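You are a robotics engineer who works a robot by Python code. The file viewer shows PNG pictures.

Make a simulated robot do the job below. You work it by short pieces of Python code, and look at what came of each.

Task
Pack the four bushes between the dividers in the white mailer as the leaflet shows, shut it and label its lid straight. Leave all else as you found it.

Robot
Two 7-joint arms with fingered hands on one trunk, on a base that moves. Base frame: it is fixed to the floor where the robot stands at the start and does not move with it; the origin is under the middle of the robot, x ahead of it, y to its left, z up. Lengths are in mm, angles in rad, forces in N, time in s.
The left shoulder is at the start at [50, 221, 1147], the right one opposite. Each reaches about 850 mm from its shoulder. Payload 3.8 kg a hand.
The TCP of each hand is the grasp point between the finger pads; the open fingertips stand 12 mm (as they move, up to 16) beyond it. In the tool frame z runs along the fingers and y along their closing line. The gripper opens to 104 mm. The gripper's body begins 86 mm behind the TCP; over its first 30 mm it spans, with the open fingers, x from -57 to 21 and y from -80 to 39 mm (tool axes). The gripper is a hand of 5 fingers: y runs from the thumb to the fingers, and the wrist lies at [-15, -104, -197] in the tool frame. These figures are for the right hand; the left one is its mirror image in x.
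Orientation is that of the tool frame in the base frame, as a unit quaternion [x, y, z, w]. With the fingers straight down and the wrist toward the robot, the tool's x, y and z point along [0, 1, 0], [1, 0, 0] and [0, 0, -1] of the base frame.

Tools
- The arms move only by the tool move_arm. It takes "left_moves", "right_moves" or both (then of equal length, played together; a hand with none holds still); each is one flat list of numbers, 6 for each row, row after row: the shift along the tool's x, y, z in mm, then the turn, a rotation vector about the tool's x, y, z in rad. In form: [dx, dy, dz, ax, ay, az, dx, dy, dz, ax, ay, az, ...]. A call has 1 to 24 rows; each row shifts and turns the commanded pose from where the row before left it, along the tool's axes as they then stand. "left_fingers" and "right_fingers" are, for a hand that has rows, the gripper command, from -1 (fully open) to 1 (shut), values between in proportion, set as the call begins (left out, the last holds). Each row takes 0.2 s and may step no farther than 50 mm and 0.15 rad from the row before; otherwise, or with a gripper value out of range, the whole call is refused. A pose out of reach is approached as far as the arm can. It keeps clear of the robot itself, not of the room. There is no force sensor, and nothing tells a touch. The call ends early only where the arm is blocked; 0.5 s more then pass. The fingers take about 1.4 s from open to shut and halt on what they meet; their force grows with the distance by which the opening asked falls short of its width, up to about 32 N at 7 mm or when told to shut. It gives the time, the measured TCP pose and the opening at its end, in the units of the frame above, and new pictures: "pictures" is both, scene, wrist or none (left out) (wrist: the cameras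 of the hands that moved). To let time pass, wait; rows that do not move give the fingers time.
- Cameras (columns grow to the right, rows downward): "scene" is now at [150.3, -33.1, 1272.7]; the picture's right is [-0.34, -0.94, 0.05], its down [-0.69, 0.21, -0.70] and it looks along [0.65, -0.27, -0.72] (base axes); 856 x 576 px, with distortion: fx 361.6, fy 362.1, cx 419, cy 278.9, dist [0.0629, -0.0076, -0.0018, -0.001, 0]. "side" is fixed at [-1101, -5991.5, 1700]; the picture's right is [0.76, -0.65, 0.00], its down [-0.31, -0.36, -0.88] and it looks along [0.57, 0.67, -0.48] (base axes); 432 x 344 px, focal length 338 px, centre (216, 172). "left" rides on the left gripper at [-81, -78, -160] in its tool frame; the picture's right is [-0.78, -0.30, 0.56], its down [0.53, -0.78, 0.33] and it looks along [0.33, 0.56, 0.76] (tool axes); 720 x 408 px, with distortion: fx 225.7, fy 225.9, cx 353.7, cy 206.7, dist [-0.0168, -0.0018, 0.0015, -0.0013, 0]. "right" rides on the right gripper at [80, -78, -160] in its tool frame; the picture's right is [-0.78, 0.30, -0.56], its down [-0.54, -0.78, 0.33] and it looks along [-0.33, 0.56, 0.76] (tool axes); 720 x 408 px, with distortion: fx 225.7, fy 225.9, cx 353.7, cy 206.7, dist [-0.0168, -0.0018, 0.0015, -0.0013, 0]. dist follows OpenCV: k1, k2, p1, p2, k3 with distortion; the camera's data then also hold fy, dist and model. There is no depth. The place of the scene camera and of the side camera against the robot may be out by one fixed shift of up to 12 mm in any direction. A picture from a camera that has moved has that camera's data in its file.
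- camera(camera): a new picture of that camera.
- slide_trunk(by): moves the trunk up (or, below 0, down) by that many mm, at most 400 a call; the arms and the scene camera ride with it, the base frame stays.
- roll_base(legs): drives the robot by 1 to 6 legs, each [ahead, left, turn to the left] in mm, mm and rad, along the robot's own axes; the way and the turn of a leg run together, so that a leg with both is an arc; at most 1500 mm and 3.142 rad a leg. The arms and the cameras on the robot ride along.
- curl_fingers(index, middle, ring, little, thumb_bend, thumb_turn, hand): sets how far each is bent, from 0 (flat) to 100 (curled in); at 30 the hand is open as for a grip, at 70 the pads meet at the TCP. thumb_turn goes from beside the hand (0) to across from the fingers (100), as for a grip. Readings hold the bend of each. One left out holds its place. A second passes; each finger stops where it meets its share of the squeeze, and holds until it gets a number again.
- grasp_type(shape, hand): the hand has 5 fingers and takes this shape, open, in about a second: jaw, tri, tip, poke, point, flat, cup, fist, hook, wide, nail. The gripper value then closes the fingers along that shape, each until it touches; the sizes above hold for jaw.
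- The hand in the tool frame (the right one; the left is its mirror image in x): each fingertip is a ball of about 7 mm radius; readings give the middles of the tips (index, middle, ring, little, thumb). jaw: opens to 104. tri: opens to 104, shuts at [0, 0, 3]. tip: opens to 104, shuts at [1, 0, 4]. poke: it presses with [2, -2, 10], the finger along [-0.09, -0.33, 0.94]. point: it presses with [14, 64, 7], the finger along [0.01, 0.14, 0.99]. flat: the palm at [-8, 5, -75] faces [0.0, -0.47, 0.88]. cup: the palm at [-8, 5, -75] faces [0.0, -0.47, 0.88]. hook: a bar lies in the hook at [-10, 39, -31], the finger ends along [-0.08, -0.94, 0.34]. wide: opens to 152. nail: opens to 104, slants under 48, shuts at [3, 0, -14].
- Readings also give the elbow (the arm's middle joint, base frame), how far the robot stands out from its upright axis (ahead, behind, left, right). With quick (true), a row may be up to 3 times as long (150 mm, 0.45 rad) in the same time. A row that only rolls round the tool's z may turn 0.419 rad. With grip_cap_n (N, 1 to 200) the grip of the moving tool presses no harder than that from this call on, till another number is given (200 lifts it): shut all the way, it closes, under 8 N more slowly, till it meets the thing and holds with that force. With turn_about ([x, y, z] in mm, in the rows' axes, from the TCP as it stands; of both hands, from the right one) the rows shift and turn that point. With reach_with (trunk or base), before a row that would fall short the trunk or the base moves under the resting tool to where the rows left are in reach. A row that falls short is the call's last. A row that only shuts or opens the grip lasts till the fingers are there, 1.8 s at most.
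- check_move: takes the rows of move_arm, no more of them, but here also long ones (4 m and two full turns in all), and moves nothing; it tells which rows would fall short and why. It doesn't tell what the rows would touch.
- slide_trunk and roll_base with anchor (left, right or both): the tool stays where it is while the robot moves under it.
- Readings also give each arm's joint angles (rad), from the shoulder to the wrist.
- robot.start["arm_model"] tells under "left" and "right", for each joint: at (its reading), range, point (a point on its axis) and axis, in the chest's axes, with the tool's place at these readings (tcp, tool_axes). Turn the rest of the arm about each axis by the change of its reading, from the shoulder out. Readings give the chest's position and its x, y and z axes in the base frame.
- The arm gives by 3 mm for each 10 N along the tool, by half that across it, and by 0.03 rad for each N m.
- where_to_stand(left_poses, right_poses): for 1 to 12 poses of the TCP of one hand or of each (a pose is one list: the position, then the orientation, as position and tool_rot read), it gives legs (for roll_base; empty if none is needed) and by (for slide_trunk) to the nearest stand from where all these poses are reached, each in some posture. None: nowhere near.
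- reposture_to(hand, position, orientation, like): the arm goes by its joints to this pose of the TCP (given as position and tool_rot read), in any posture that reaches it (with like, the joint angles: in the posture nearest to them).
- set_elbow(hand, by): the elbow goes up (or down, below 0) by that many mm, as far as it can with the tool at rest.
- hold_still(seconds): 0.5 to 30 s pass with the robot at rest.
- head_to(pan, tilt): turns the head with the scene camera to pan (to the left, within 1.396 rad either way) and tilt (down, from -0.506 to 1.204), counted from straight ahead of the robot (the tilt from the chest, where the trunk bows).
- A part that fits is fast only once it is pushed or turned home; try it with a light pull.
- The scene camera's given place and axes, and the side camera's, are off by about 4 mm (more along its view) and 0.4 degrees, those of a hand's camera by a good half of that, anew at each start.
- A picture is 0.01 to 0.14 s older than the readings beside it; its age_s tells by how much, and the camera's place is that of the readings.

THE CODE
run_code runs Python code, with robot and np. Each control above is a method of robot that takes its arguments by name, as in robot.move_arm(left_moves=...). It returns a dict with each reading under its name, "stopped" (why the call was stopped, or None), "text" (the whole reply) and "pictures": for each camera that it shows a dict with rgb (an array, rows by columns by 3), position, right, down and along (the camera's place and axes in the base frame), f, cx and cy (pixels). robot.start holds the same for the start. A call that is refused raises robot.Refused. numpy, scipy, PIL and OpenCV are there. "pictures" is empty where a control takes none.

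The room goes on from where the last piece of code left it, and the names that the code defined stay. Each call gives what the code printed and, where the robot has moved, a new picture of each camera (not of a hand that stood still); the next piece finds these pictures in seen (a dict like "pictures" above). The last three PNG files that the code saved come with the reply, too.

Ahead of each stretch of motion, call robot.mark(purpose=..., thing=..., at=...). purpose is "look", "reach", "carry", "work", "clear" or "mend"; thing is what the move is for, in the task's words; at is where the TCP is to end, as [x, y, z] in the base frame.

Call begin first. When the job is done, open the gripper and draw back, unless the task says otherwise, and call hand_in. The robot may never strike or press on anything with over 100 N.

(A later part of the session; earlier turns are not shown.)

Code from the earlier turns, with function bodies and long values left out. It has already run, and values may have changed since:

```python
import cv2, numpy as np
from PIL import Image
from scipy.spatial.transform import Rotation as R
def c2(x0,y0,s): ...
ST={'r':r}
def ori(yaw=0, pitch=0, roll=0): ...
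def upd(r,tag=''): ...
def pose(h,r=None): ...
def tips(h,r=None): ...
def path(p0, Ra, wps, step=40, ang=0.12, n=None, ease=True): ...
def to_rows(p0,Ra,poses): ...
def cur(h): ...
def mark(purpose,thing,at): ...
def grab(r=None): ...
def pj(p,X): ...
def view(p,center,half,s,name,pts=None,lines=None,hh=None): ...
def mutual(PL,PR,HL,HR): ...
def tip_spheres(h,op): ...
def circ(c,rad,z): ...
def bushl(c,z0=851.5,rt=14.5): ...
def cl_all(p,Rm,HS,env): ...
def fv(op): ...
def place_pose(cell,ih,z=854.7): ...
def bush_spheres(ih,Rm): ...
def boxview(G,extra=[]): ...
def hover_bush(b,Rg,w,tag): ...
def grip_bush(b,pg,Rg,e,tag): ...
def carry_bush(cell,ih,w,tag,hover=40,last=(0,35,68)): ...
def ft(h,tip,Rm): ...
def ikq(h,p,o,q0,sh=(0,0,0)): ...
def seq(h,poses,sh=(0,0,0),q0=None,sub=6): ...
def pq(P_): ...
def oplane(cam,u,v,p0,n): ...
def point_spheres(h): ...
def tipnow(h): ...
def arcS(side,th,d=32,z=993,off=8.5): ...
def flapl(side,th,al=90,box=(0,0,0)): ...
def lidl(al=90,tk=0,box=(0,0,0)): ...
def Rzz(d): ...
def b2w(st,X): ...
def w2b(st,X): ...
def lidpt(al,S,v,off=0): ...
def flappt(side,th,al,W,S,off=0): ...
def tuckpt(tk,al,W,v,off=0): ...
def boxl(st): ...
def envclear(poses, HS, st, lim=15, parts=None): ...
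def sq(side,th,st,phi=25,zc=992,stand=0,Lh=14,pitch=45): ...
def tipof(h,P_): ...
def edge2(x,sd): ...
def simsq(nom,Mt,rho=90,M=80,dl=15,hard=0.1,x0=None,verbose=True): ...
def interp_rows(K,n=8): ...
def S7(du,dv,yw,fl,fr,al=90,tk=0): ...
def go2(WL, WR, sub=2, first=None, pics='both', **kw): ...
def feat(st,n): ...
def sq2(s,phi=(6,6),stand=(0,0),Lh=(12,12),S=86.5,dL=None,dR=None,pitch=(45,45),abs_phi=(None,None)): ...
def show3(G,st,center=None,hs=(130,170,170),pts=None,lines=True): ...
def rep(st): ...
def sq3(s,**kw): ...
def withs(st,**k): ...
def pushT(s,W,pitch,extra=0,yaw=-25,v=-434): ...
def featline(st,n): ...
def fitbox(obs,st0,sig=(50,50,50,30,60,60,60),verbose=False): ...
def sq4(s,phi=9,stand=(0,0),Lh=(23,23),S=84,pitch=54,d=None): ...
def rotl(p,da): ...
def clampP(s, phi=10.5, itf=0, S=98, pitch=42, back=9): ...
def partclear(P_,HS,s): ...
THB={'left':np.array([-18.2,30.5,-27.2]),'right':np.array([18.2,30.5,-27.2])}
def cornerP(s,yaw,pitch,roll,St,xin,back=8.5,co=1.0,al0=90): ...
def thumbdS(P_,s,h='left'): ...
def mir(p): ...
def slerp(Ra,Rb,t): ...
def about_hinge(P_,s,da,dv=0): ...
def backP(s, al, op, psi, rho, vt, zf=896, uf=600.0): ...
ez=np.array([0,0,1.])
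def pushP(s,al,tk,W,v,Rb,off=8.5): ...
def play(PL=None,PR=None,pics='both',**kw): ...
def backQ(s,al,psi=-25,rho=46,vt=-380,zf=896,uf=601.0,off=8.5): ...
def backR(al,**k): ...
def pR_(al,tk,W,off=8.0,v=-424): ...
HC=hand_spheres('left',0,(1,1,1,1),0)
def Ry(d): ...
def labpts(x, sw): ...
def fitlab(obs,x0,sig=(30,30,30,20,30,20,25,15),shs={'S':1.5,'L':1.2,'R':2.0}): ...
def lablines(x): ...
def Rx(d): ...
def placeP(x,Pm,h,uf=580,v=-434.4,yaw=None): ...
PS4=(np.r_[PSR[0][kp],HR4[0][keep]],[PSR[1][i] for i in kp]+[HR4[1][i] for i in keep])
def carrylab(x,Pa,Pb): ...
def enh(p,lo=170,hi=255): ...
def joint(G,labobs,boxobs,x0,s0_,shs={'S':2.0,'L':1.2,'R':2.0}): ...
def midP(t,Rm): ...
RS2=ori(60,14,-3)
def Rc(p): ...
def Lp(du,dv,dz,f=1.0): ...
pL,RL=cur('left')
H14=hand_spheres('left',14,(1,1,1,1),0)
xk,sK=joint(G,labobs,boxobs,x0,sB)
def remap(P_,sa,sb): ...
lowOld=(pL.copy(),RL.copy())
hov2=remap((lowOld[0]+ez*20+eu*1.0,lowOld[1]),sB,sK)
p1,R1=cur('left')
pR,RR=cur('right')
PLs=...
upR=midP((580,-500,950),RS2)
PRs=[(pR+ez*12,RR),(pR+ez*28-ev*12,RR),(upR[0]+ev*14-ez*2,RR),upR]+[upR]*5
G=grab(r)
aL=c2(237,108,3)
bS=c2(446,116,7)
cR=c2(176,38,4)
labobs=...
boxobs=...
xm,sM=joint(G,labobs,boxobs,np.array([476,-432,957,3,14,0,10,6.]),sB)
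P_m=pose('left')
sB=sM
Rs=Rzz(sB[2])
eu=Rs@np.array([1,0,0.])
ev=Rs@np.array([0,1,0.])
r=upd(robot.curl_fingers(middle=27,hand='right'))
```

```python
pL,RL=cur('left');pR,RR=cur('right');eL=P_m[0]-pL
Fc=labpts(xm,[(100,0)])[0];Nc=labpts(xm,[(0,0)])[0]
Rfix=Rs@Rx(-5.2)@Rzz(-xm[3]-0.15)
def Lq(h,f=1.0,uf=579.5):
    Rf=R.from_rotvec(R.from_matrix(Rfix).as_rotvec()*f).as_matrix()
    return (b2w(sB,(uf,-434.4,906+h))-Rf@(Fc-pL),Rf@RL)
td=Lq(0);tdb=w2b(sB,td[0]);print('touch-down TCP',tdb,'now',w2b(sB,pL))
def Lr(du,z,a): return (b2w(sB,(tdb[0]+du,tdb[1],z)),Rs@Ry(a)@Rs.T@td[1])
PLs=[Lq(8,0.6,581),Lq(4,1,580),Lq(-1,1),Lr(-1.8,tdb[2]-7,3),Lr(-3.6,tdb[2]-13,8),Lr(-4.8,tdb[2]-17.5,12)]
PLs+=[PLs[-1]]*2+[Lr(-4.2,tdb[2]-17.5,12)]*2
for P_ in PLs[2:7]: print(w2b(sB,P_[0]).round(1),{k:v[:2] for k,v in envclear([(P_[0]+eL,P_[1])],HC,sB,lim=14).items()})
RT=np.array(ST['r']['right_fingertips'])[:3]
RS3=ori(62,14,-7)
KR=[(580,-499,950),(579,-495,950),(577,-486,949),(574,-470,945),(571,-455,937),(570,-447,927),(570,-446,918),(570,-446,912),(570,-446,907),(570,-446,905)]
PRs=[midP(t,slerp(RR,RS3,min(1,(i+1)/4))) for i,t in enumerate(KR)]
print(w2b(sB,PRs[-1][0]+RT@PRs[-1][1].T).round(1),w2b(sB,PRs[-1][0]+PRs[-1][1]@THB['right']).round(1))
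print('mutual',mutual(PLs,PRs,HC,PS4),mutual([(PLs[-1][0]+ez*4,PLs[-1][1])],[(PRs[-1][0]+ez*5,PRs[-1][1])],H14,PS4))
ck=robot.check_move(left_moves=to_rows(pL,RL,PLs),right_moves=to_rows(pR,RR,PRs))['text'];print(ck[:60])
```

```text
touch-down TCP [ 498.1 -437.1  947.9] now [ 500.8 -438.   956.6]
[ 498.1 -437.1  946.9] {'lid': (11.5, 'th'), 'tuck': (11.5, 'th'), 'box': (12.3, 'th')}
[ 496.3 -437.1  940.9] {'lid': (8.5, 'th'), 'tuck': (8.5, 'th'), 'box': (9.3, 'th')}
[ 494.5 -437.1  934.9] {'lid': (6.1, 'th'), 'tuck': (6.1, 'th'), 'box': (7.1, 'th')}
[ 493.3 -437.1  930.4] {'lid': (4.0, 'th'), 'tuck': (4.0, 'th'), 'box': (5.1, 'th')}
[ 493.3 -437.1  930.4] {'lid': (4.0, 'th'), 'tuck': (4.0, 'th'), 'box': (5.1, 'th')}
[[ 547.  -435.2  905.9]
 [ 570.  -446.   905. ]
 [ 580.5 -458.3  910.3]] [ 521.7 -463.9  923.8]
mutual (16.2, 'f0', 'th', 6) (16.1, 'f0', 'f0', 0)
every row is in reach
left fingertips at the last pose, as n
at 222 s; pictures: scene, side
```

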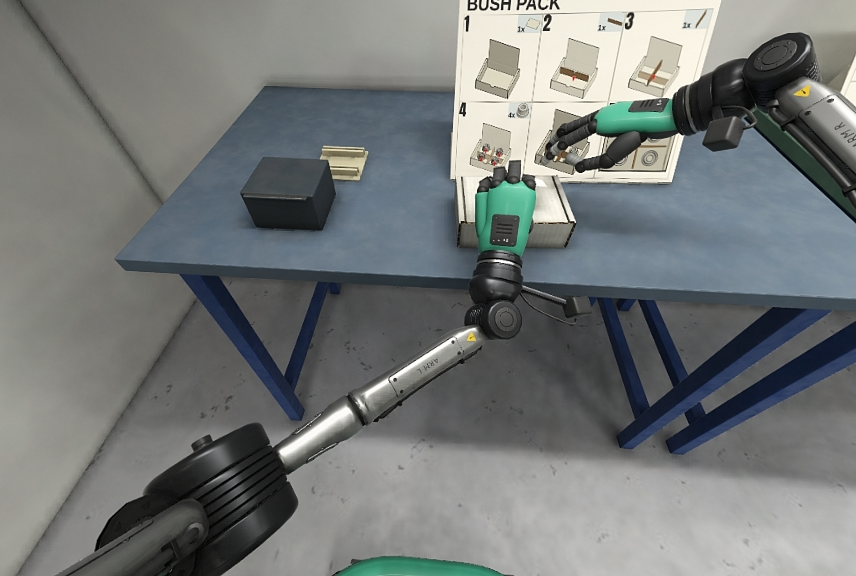

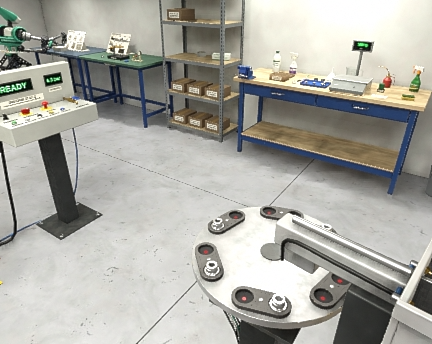

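```python
PL1=PLs[:6];PR1=[midP(t,slerp(RR,RS3,(i+1)/6)) for i,t in enumerate([(580,-499,950),(579,-497,949),(578,-494,948),(577,-490,946),(576,-486,944),(576,-484,943)])]
mark('carry','label onto the lid of the mailer',PL1[-1][0])
r=play(PL1,PR1)
G=grab(r);print(w2b(sB,tips('left')).round(1))
TG=b2w(sB,np.array([(480,-396.4,906),(480,-472.4,906),(580,-472.4,906),(580,-396.4,906)]))
view(G['L'],(520,-434,915),150,3,'a.png')
view(enh(G['S'],120),(520,-434,915),70,7,'b.png',pts=TG)
view(G['R'],(520,-434,915),130,4,'c.png',pts=TG)
```

```text
left t 224.3 [ 475.9 -435.   929.5] gap 0.4 bend [71.0, 71.0, 72.0, 72.0, 67.0, 100.0] elbow [  50. -145.  903.] q [ 0.7 -0.  -1.   1.3 -1.5 -0.9  1.9]  err [-0.6 -0.1 -0.9] 0.004
right t 224.3 [ 524.1 -529.4  931.4] gap 27.5 bend [29.0, 27.0, 30.0, 30.0, 100.0, 60.0] elbow [ 124. -708. 1052.] q [ 1.2  0.6 -0.8  1.1 -1.5  1.1  2.1]  err [ 0.6 -1.   0.9] 0.002
[[ 494.4 -443.4  930.8]
 [ 498.6 -427.4  929.6]
 [ 496.  -411.3  923.9]
 [ 488.7 -393.9  925.2]
 [ 490.6 -438.5  920.5]]
a.png c2(226,108,3)
b.png c2(445,121,7)
c.png c2(190,39,4)
at 224 s; pictures: scene, right, left, side, a.png, b.png, c.png
```

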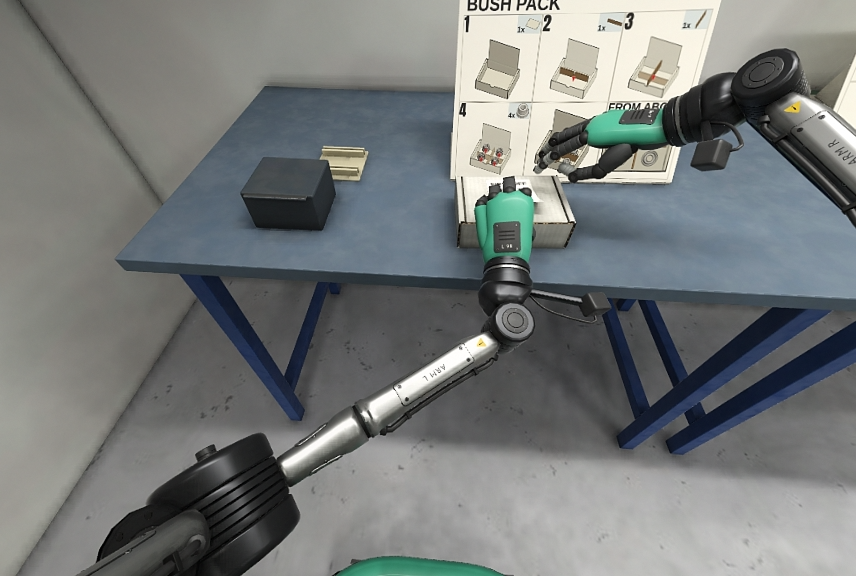

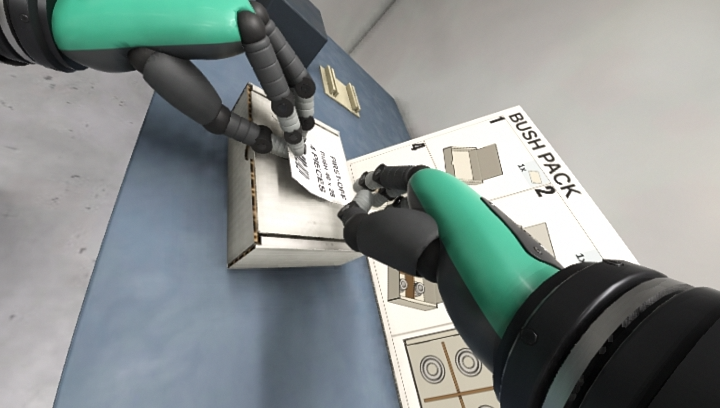

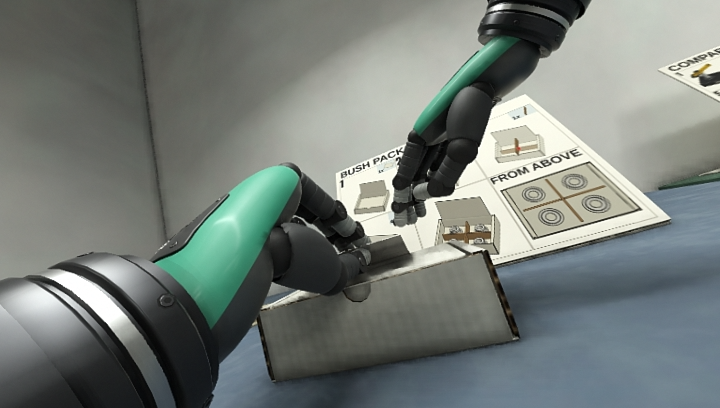

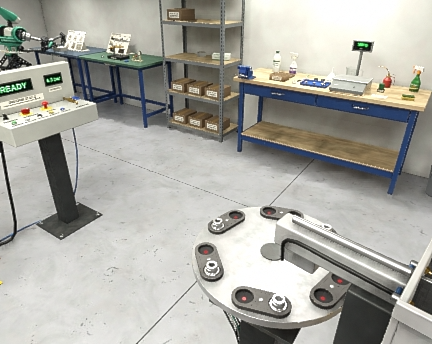

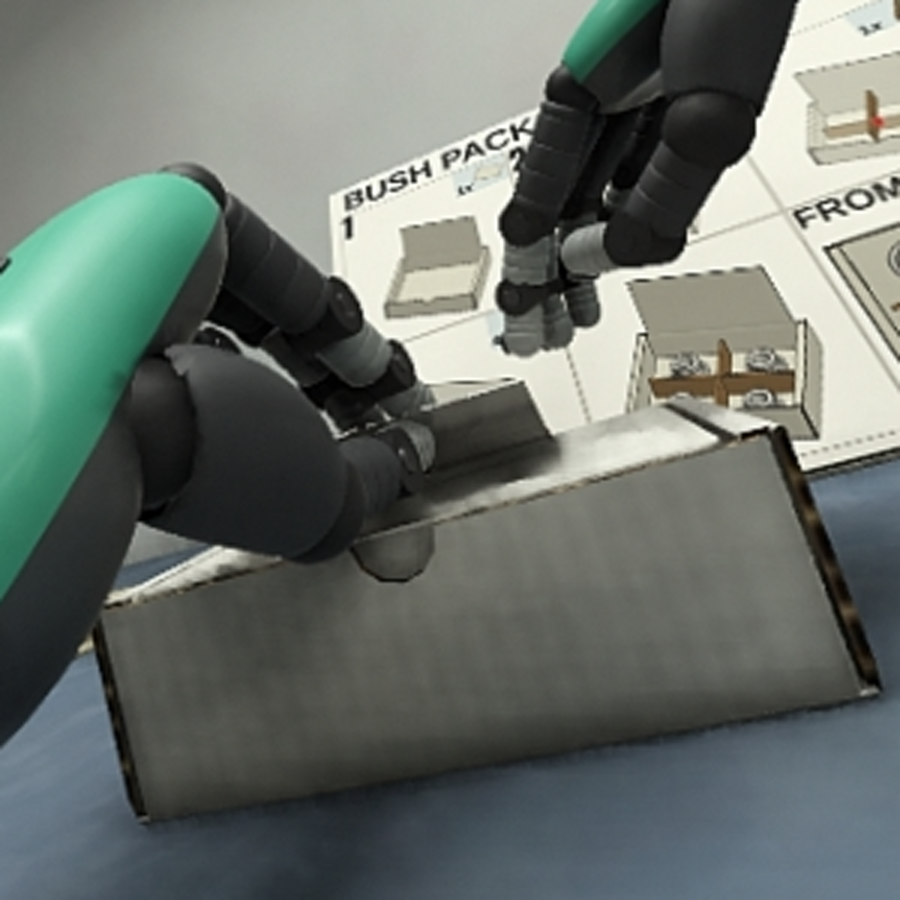

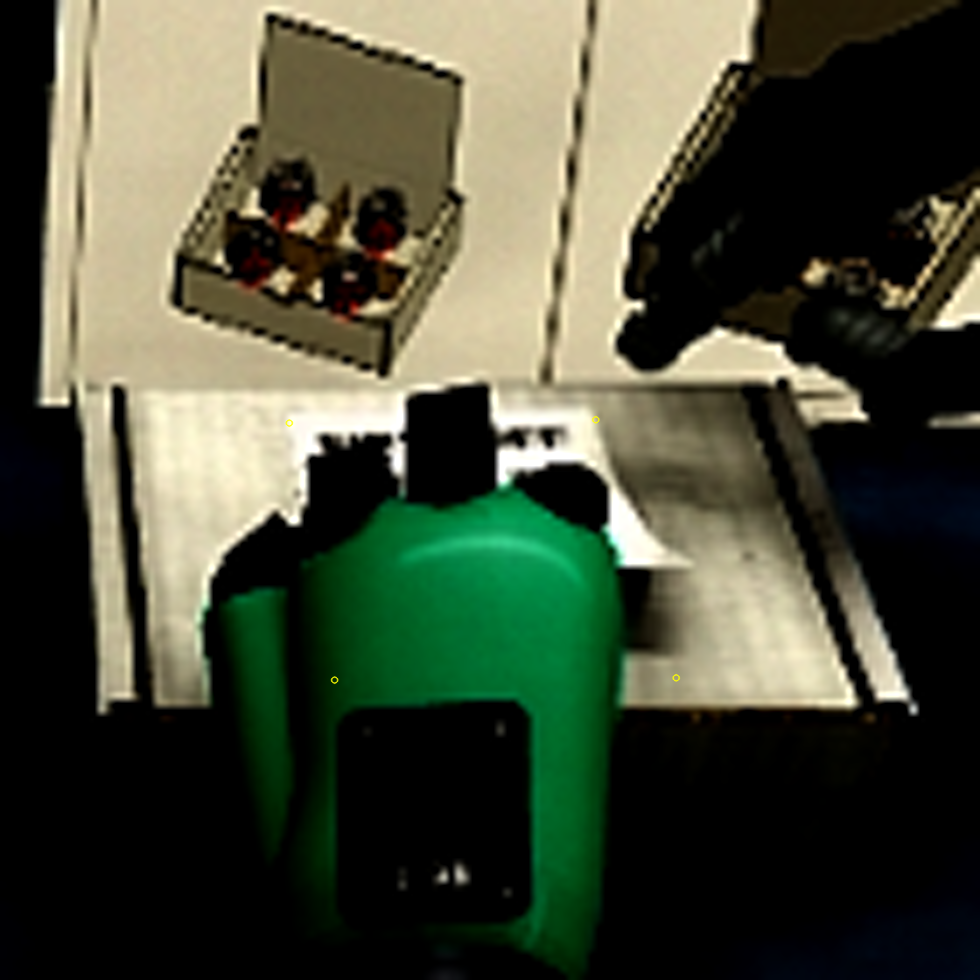

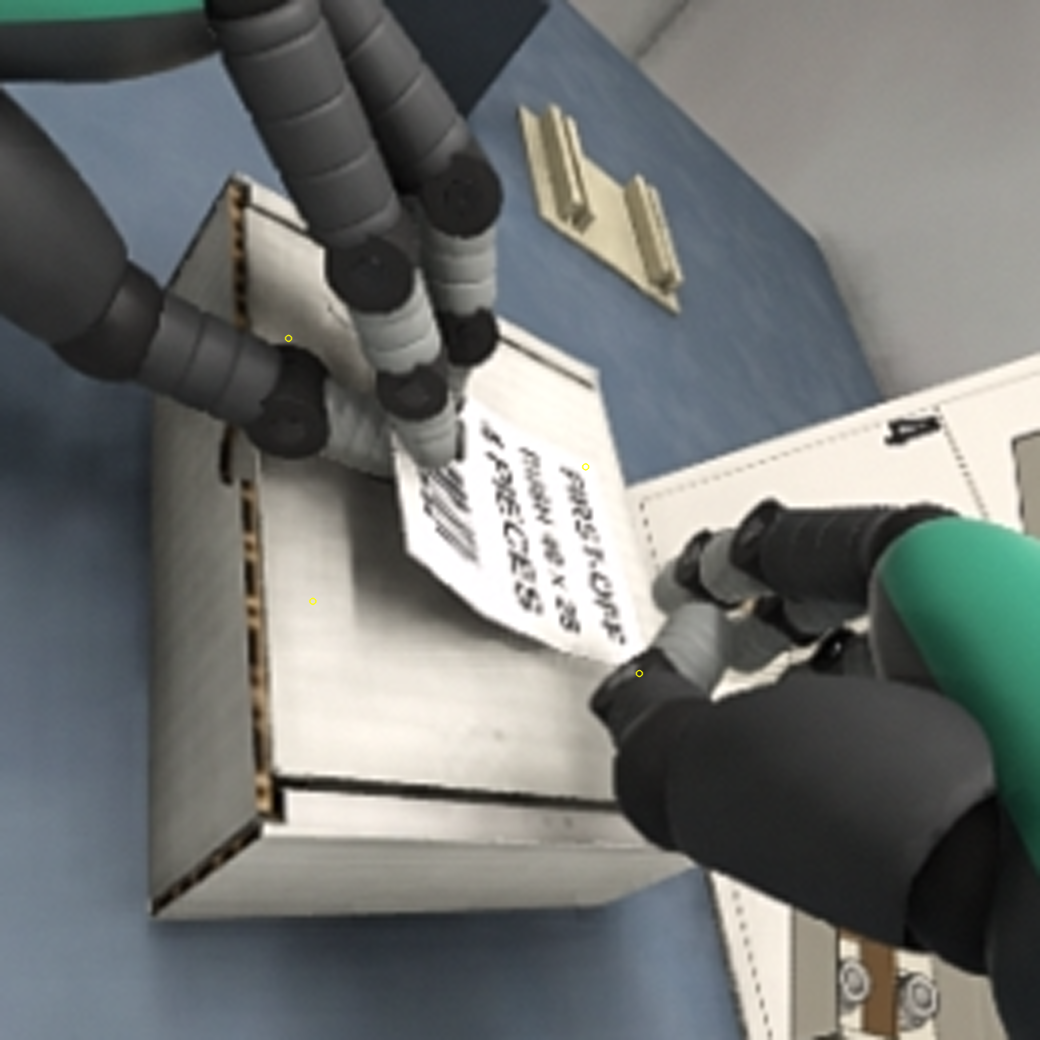

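```python
def rect(cam,st_,z=906,sc=5,u0=450,u1=605,v0=-335,v1=-535):
    U,V=np.meshgrid(np.arange(u1,u0,-1/sc),np.arange(v0,v1,-1/sc),indexing='ij')
    q=pj(cam,b2w(st_,np.c_[U.ravel(),V.ravel(),np.full(U.size,z)])).reshape(*U.shape,2).astype(np.float32)
    return cv2.remap(cam['rgb'],q[...,0],q[...,1],cv2.INTER_CUBIC)
def rgrid(im,sc=5,u1=605,v0=-335):
    im=im.copy()
    for u in (464,480,580,593): cv2.line(im,(0,int((u1-u)*sc)),(im.shape[1],int((u1-u)*sc)),(255,0,0),1)
    for v in (-355,-396.4,-472.4,-513): cv2.line(im,(int((v0-v)*sc),0),(int((v0-v)*sc),im.shape[0]),(255,0,0),1)
    return im
Image.fromarray(rgrid(rect(enh(G['R'],100),sB))).save('a.png');Image.fromarray(rgrid(rect(enh(G['S'],100),sB))).save('b.png')
```

```text
at 224 s; pictures: a.png, b.png
```

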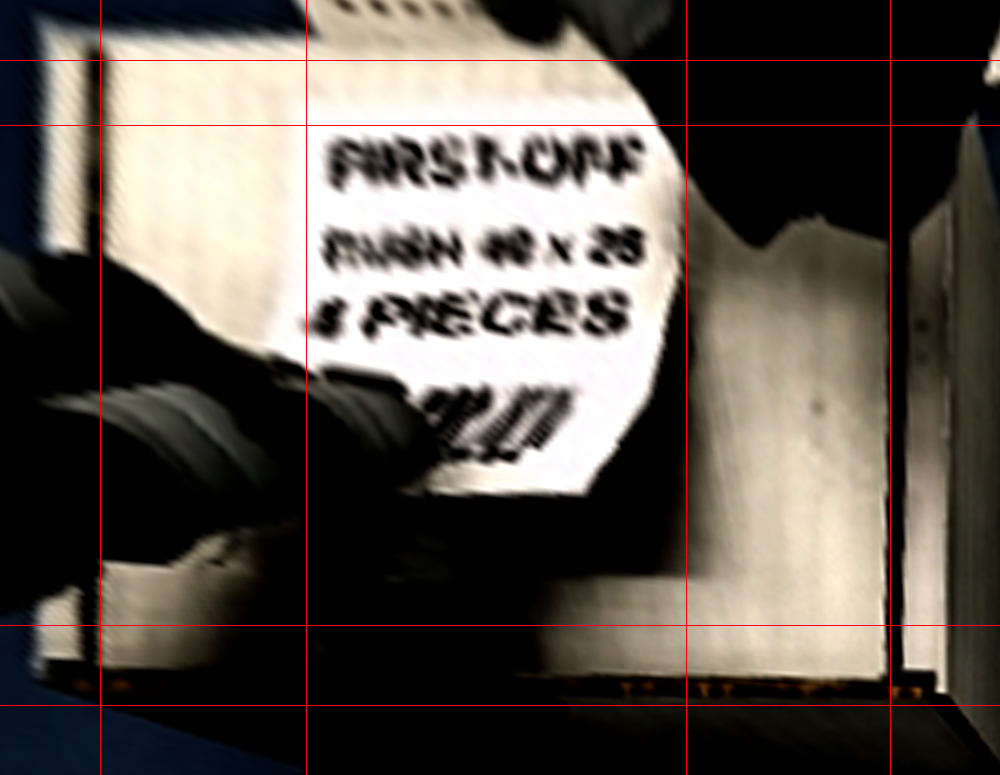

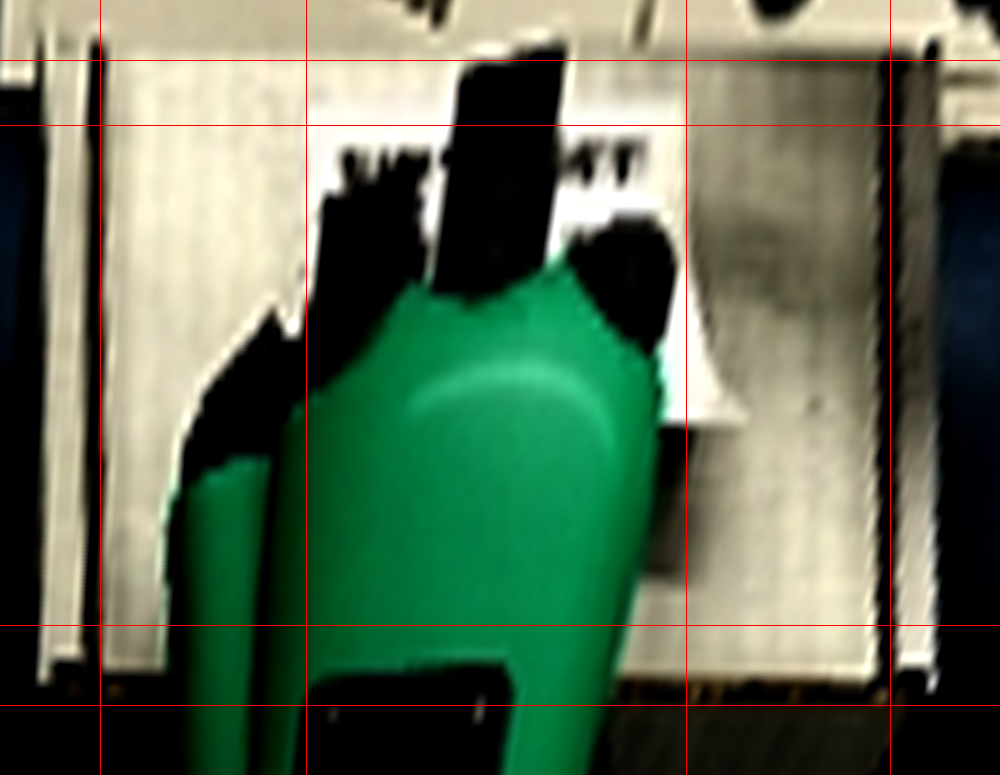

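```python
sB=withs(sB,du=-14.3,dv=5.0,yw=2.6);Rs=Rzz(sB[2]);eu=Rs@np.array([1,0,0.]);ev=Rs@np.array([0,1,0.])
pL,RL=cur('left');pR,RR=cur('right');cen=b2w(sB,(530,-434.4,906))
adj=(cen+Rzz(-1.3)@(pL-cen)-eu*1.0-ev*0.5,Rzz(-1.3)@RL)
KR=[(573,-478,942),(571,-460,937),(570,-449,928),(569.5,-446,919),(569.5,-446,912),(569.5,-446,907),(569.5,-446,904.5)]
PRs=[midP(t,RS3) for t in KR];PLs=[adj]*4+[(adj[0]+eu*0.6,adj[1])]*3
print(mutual(PLs,PRs,HC,PS4))
mark('work','label: press its far half onto the lid',PRs[-1][0])
r=play(PLs,PRs)
G=grab(r);print(w2b(sB,tips('left')).round(1),w2b(sB,tips('right')).round(1),np.array(r['right_fingertips']))
view(G['L'],(520,-434,915),70,7,'a.png')
Image.fromarray(rgrid(rect(enh(G['R'],100),sB))).save('b.png')
view(G['R'],(520,-434,915),80,6,'c.png')
```

```text
(18.9, 'f0', 'th', 3)
left t 226.1 [ 473.6 -432.7  931.3] gap 0.4 bend [71.0, 71.0, 72.0, 72.0, 67.0, 100.0] elbow [  51. -141.  901.] q [ 0.7 -0.  -1.   1.3 -1.5 -0.9  1.9]  err [-2.5  1.9  0.9] 0.005
right t 226.1 [ 517.9 -490.3  897.6] gap 27.9 bend [28.0, 26.0, 30.0, 30.0, 100.0, 61.0] elbow [ 123. -701. 1035.] q [ 1.2  0.6 -0.8  1.1 -1.5  1.   2.2]  err [0.6 0.3 5.6] 0.022
[[ 489.5 -442.1  932.5]
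 [ 493.8 -426.1  931.4]
 [ 492.4 -410.   924.3]
 [ 484.1 -392.5  927.1]
 [ 485.7 -437.1  922.3]] [[ 546.8 -435.4  912.2]
 [ 569.8 -445.2  912.9]
 [ 580.6 -458.2  916.7]
 [ 588.7 -472.6  936.4]
 [ 521.4 -465.1  929.7]] [[ 13.8  62.6   0. ]
 [-10.8  65.2   3.2]
 [-27.1  60.2   0. ]
 [-43.8  57.  -19.3]
 [ 18.2  30.2 -27.7]]
a.png c2(306,188,7)
c.png c2(274,105,6)
at 226 s; pictures: scene, right, side, a.png, b.png, c.png
```

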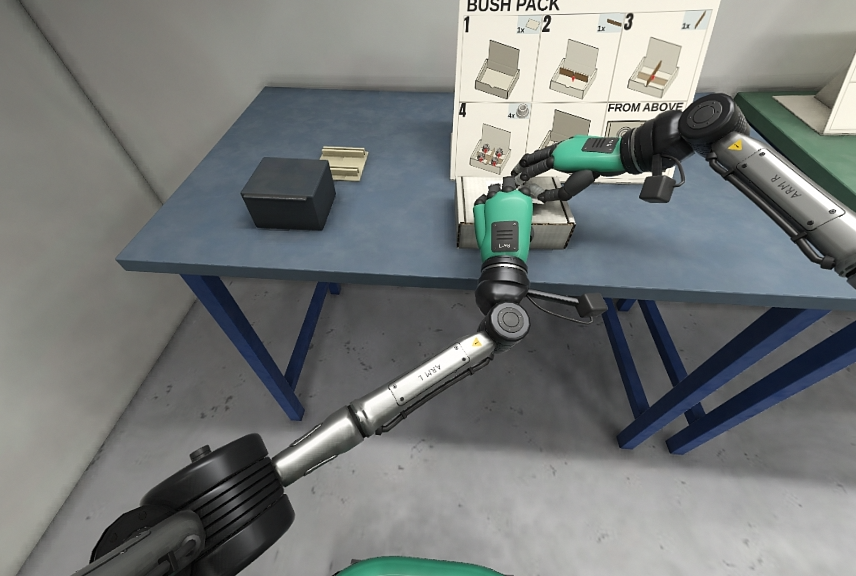

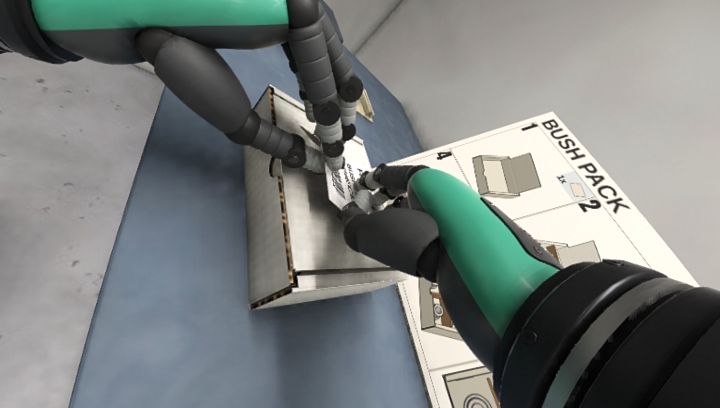

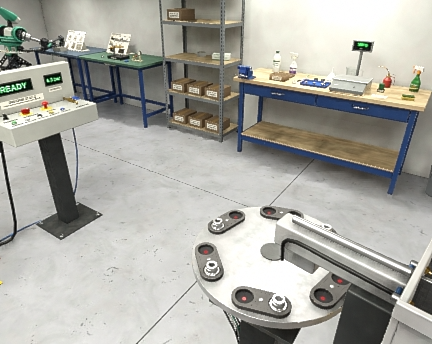

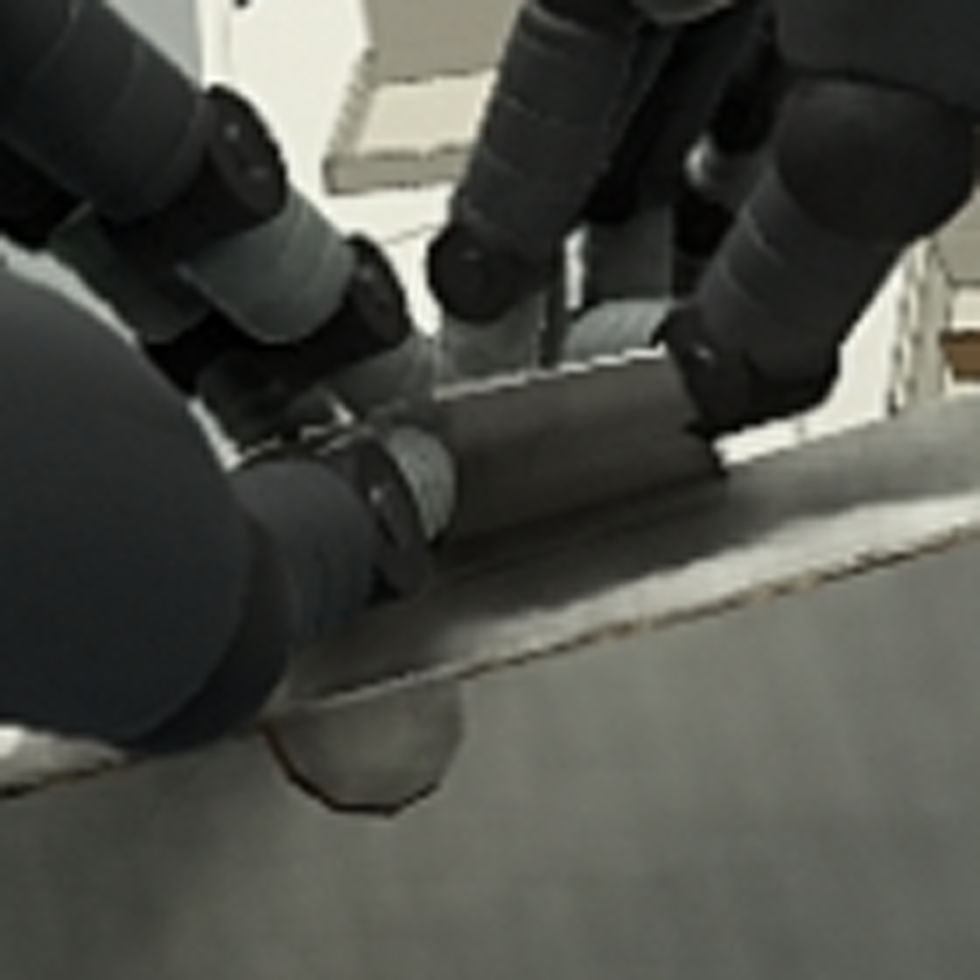

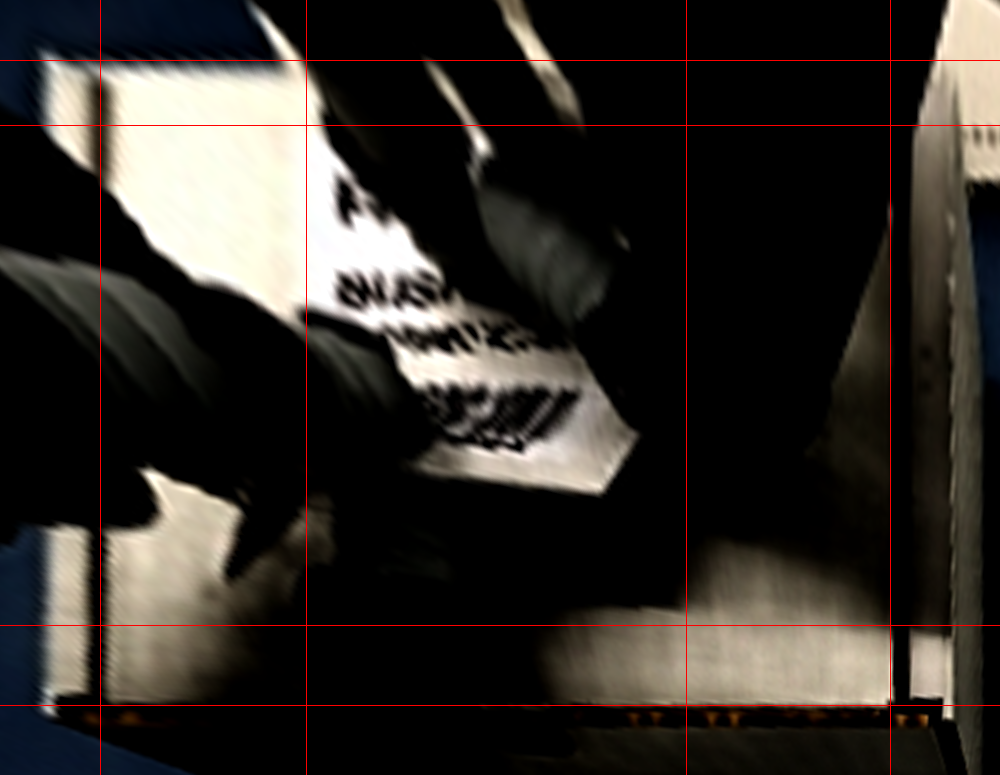

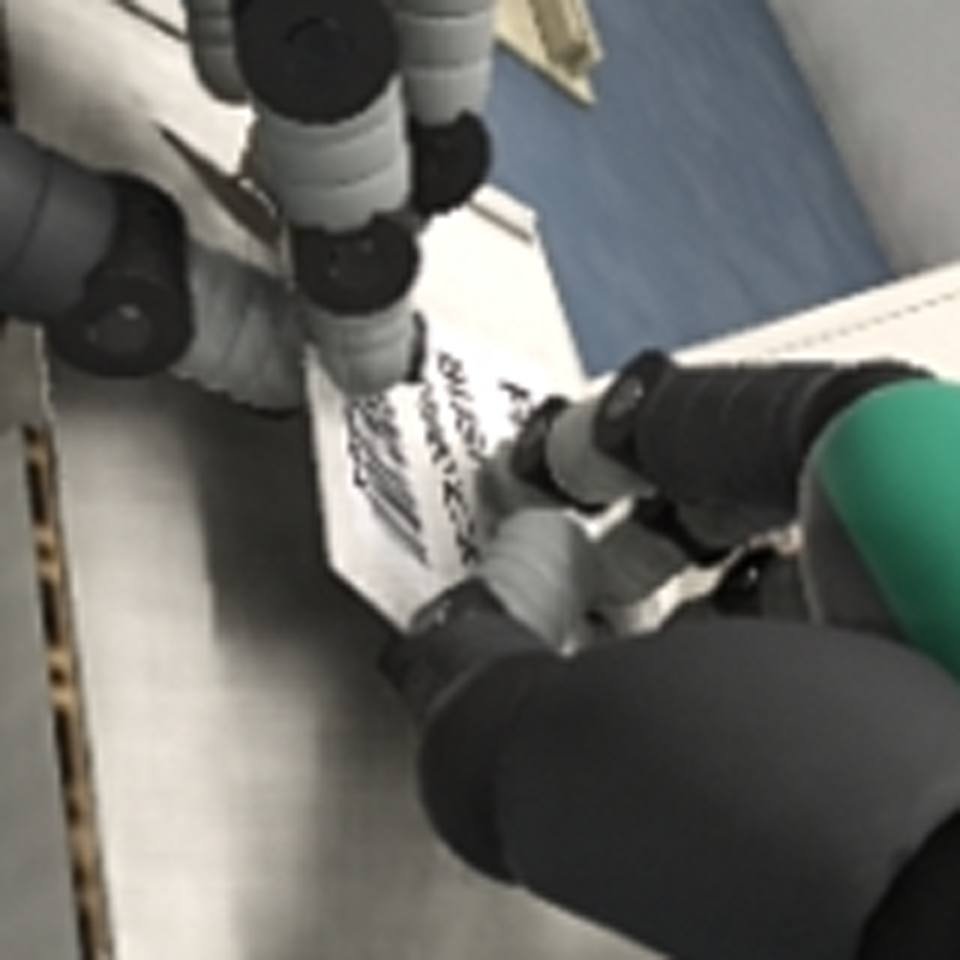

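```python
pL,RL=cur('left')
mark('clear','label: let go of its near end',pL-eu*35)
r=play([(pL,RL)],None,pics=None,left_fingers=fv(13))
print(w2b(sB,tips('left')).round(1))
def tp(du,dz,a):
    Rn=Rs@Ry(a)@Rs.T@RL;T0=np.array([0,-14.5,3.]);return (pL+RL@T0-Rn@T0+eu*du+ez*dz,Rn)
PLs=[tp(-2,1,2),tp(-5,1,5),tp(-9,1,8),tp(-13,1,10)]
print(mutual(PLs,[pose('right')]*4,H14,PS4),envclear([(p+np.array([-2.5,1.9,.9]),o) for p,o in PLs],H14,sB,lim=8))
r=play(PLs,None)
G=grab(r);print(w2b(sB,tips('left')).round(1),w2b(sB,tips('right')).round(1))
view(G['L'],(520,-434,915),70,7,'a.png')
Image.fromarray(rgrid(rect(enh(G['R'],100),sB))).save('b.png')
view(G['R'],(520,-434,915),80,6,'c.png')
```

```text
left t 228.5 [ 473.  -432.8  930.9] gap 16.0 bend [65.0, 65.0, 65.0, 65.0, 63.0, 100.0] elbow [  55. -140.  899.] q [ 0.7 -0.  -1.   1.3 -1.5 -0.9  1.9]  err [-3.   1.7  0.5] 0.005
[[ 495.5 -441.   943.6]
 [ 497.9 -424.1  941.3]
 [ 497.2 -408.4  938.3]
 [ 488.6 -389.9  939.7]
 [ 483.3 -439.5  914. ]]
(20.2, 'f0', 'f0', 0) {'lid': (2.7, 'th', 0), 'tuck': (2.7, 'th', 0), 'box': (3.5, 'th', 0)}
left t 229.9 [ 463.3 -432.8  932.2] gap 14.5 bend [65.0, 65.0, 65.0, 65.0, 64.0, 100.0] elbow [  43. -140.  895.] q [ 0.6 -0.  -0.9  1.5 -1.2 -0.9  1.6]  err [-2.2  2.3  1.5] 0.006
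[[ 487.8 -440.4  943.2]
 [ 490.  -423.6  940.5]
 [ 488.8 -407.9  937.6]
 [ 480.7 -389.4  940.4]
 [ 470.1 -439.1  916.3]] [[ 546.7 -436.2  913. ]
 [ 568.9 -446.8  913.3]
 [ 580.4 -459.   917.6]
 [ 588.4 -473.4  937.3]
 [ 522.2 -465.4  929.9]]
a.png c2(305,178,7)
c.png c2(274,105,6)
at 230 s; pictures: scene, left, side, a.png, b.png, c.png
```

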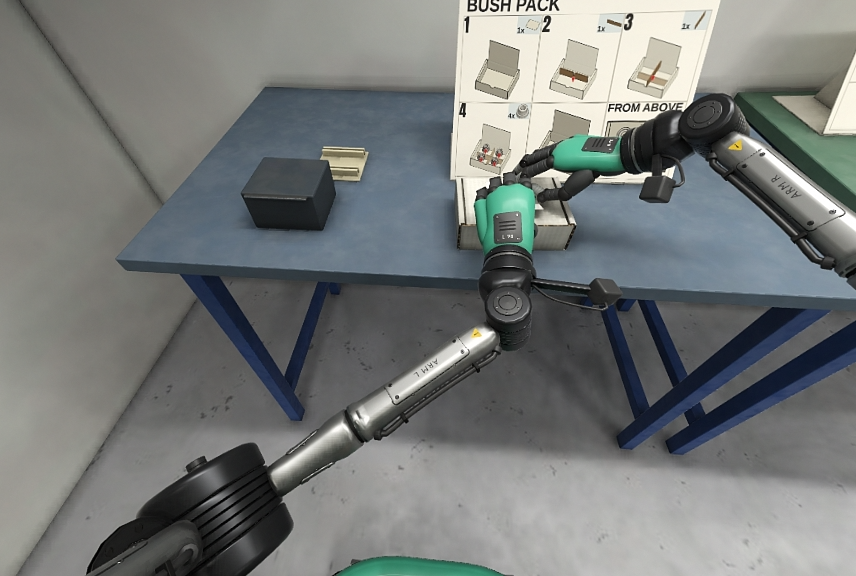

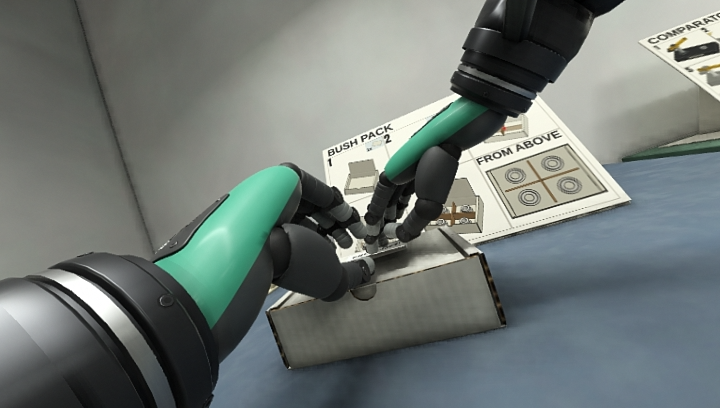

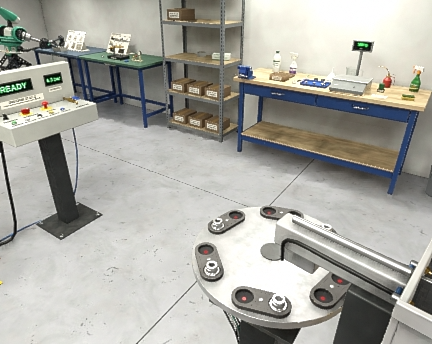

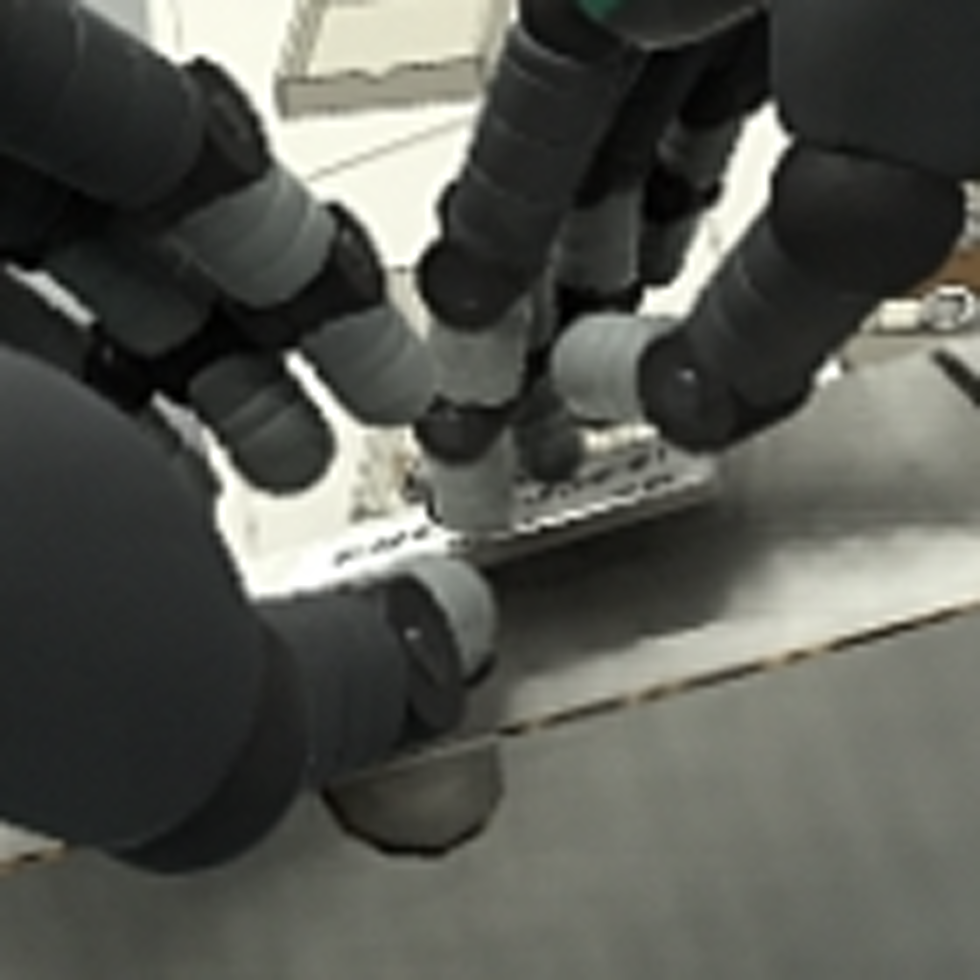

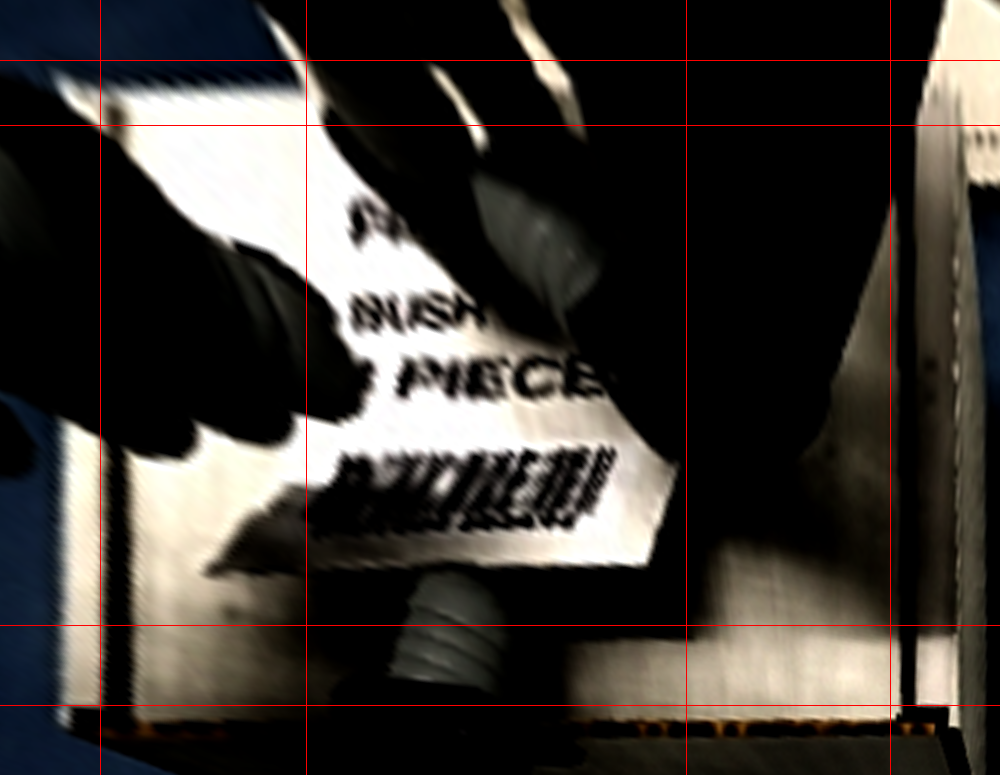

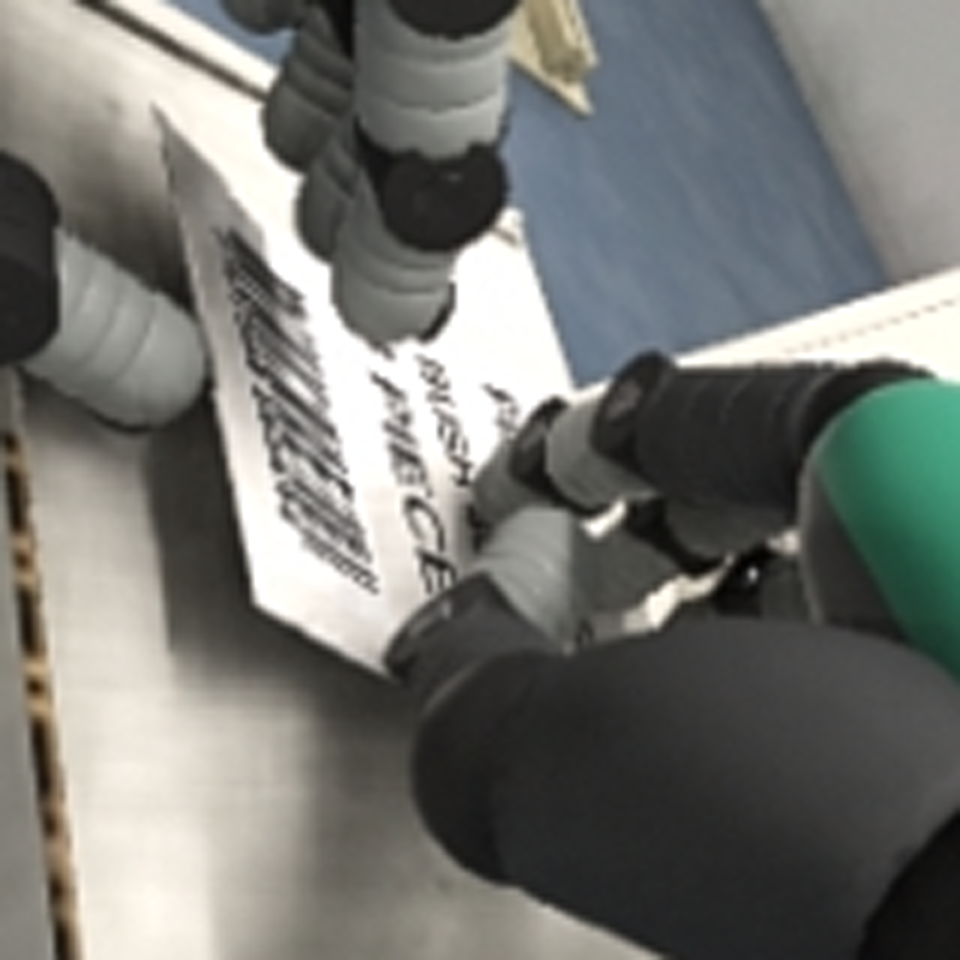

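```python
sB=withs(sB,du=-18.3,dv=2.8,yw=2.3);Rs=Rzz(sB[2]);eu=Rs@np.array([1,0,0.]);ev=Rs@np.array([0,1,0.])
pL,RL=cur('left');pR,RR=cur('right');eL=pose('left')[0]-pL
FL_=np.array(ST['r']['left_fingertips']);Rst=Rzz(3)@RL
off=(FL_@Rst.T)@Rs;print(off.round(1))
stop=(b2w(sB,(456.3-off[:3,0].max(),-366-off[1,1],896-off[1,2]))-eL,Rst)
PLs=path(pL,RL,[(pL-eu*22+ev*3+ez*1,RL),(b2w(sB,(428,-400,922)),slerp(RL,Rst,0.6)),(stop[0]-eu*9+ez*3,Rst),stop],step=22,ang=0.1,ease=False)
for P_ in PLs: print(w2b(sB,P_[0]).round(),{k:v[:2] for k,v in envclear([(P_[0]+eL,P_[1])],H14,sB,lim=12).items()})
RT=np.array([[13.8,62.6,0],[-11.2,64.3,4.5],[-27.1,60.2,0]]);m0=w2b(sB,pR+RR@RT[1]);print('middle cmd',m0)
def zl(u): return np.interp(u,[470,590],[903.6,906.2])
S1=[midP((u,m0[1],zl(u)),RR) for u in (566,553,538,522,506,492,482)]
RS4=ori(23,14,-7)
S2=[midP((u,-425,zl(u)),RS4) for u in (587,530,481)];S3=[midP((u,-466,zl(u)),RS4) for u in (587,530,481)]
for S_ in (S1,S2,S3): print(w2b(sB,S_[0][0]+RT@S_[0][1].T).round(1).tolist(),mutual([(stop[0]+eL,stop[1])]*len(S_),[(p+ez*6,o) for p,o in S_],H14,PS4))
print(robot.check_move(left_moves=to_rows(pL,RL,PLs))['text'][:30],robot.check_move(right_moves=to_rows(pR,RR,S1+S2+S3))['text'][:100])
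```

```text
[[ 10.7  -4.4  11. ]
 [ 11.8  12.5   8.3]
 [  9.7  28.2   5.5]
 [  0.5  46.1   8.4]
 [ -7.2  -4.  -15.9]]
[ 464. -433.  932.] {'lid': (9.0, 'th'), 'tuck': (9.0, 'th'), 'box': (8.8, 'th')}
[ 445. -424.  930.] {}
[ 431. -408.  925.] {}
[ 429. -395.  917.] {}
[ 434. -383.  897.] {}
[ 447. -381.  886.] {'lid': (5.4, 'f0'), 'tuck': (2.7, 'f1'), 'box': (0.3, 'f2')}
middle cmd [ 573.6 -443.7  904.5]
[[542.8, -433.3, 906.6], [566.0, -443.7, 905.7], [576.7, -455.9, 911.0]] (35.9, 'f0', 'tip', 6)
[[575.5, -402.3, 907.0], [587.0, -425.0, 906.1], [587.7, -441.2, 911.4]] (11.9, 'f0', 'tip', 2)
[[575.5, -443.3, 907.0], [587.0, -466.0, 906.1], [587.7, -482.2, 911.4]] (47.5, 'f0', 'tip', 2)
every row is in reach
left fin right hand would fall short: row 9, 10 (row 9: joint 5, 7 at its end (1 is at the shoulder); short b
at 230 s; pictures: scene, side
```

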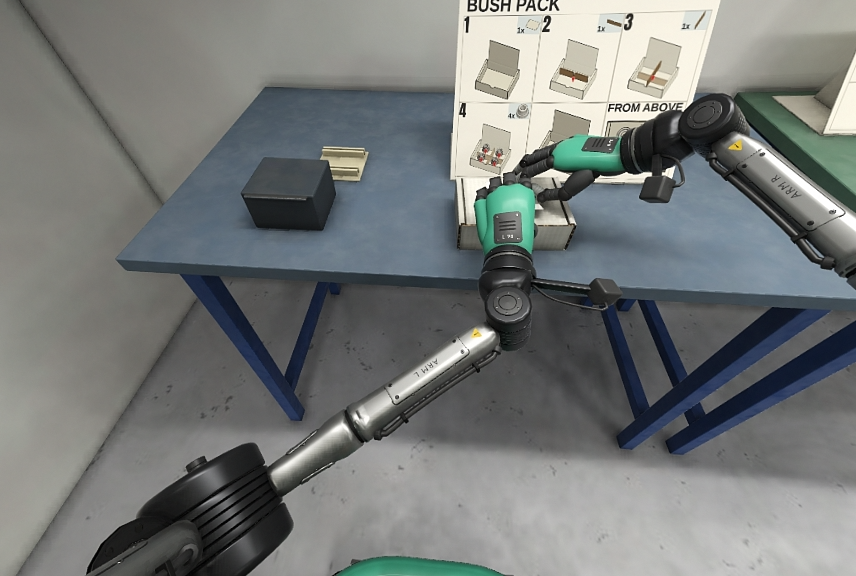

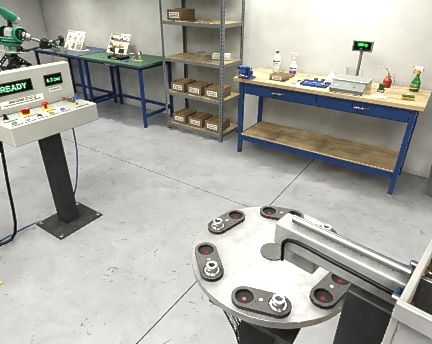

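```python
mark('reach','white mailer: front wall, to steady it',stop[0])
r=play(PLs,None)
G=grab(r);print(w2b(sB,tips('left')).round(1),w2b(sB,tips('right')).round(1))
view(G['S'],(520,-434,910),70,7,'a.png')
Image.fromarray(rgrid(rect(enh(G['R'],100),sB))).save('b.png')
view(G['R'],(510,-434,910),110,4,'c.png')
```

```text
left t 231.6 [ 424.2 -380.3  886.9] gap 13.0 bend [65.0, 65.0, 65.0, 65.0, 65.0, 100.0] elbow [  6. -92. 874.] q [ 0.5  0.1 -0.9  1.6 -1.3 -0.9  1.7]  err [-2.1  1.2  0.7] 0.008
[[ 455.2 -384.   898. ]
 [ 456.  -367.5  892.5]
 [ 454.3 -351.4  892.3]
 [ 445.1 -333.5  895.1]
 [ 439.7 -383.   872.1]] [[ 551.  -434.1  913. ]
 [ 573.3 -444.6  913.3]
 [ 584.8 -456.7  917.6]
 [ 592.9 -471.1  937.3]
 [ 526.4 -464.4  929.9]]
a.png c2(444,124,7)
c.png c2(232,75,4)
at 232 s; pictures: scene, left, side, a.png, b.png, c.png
```

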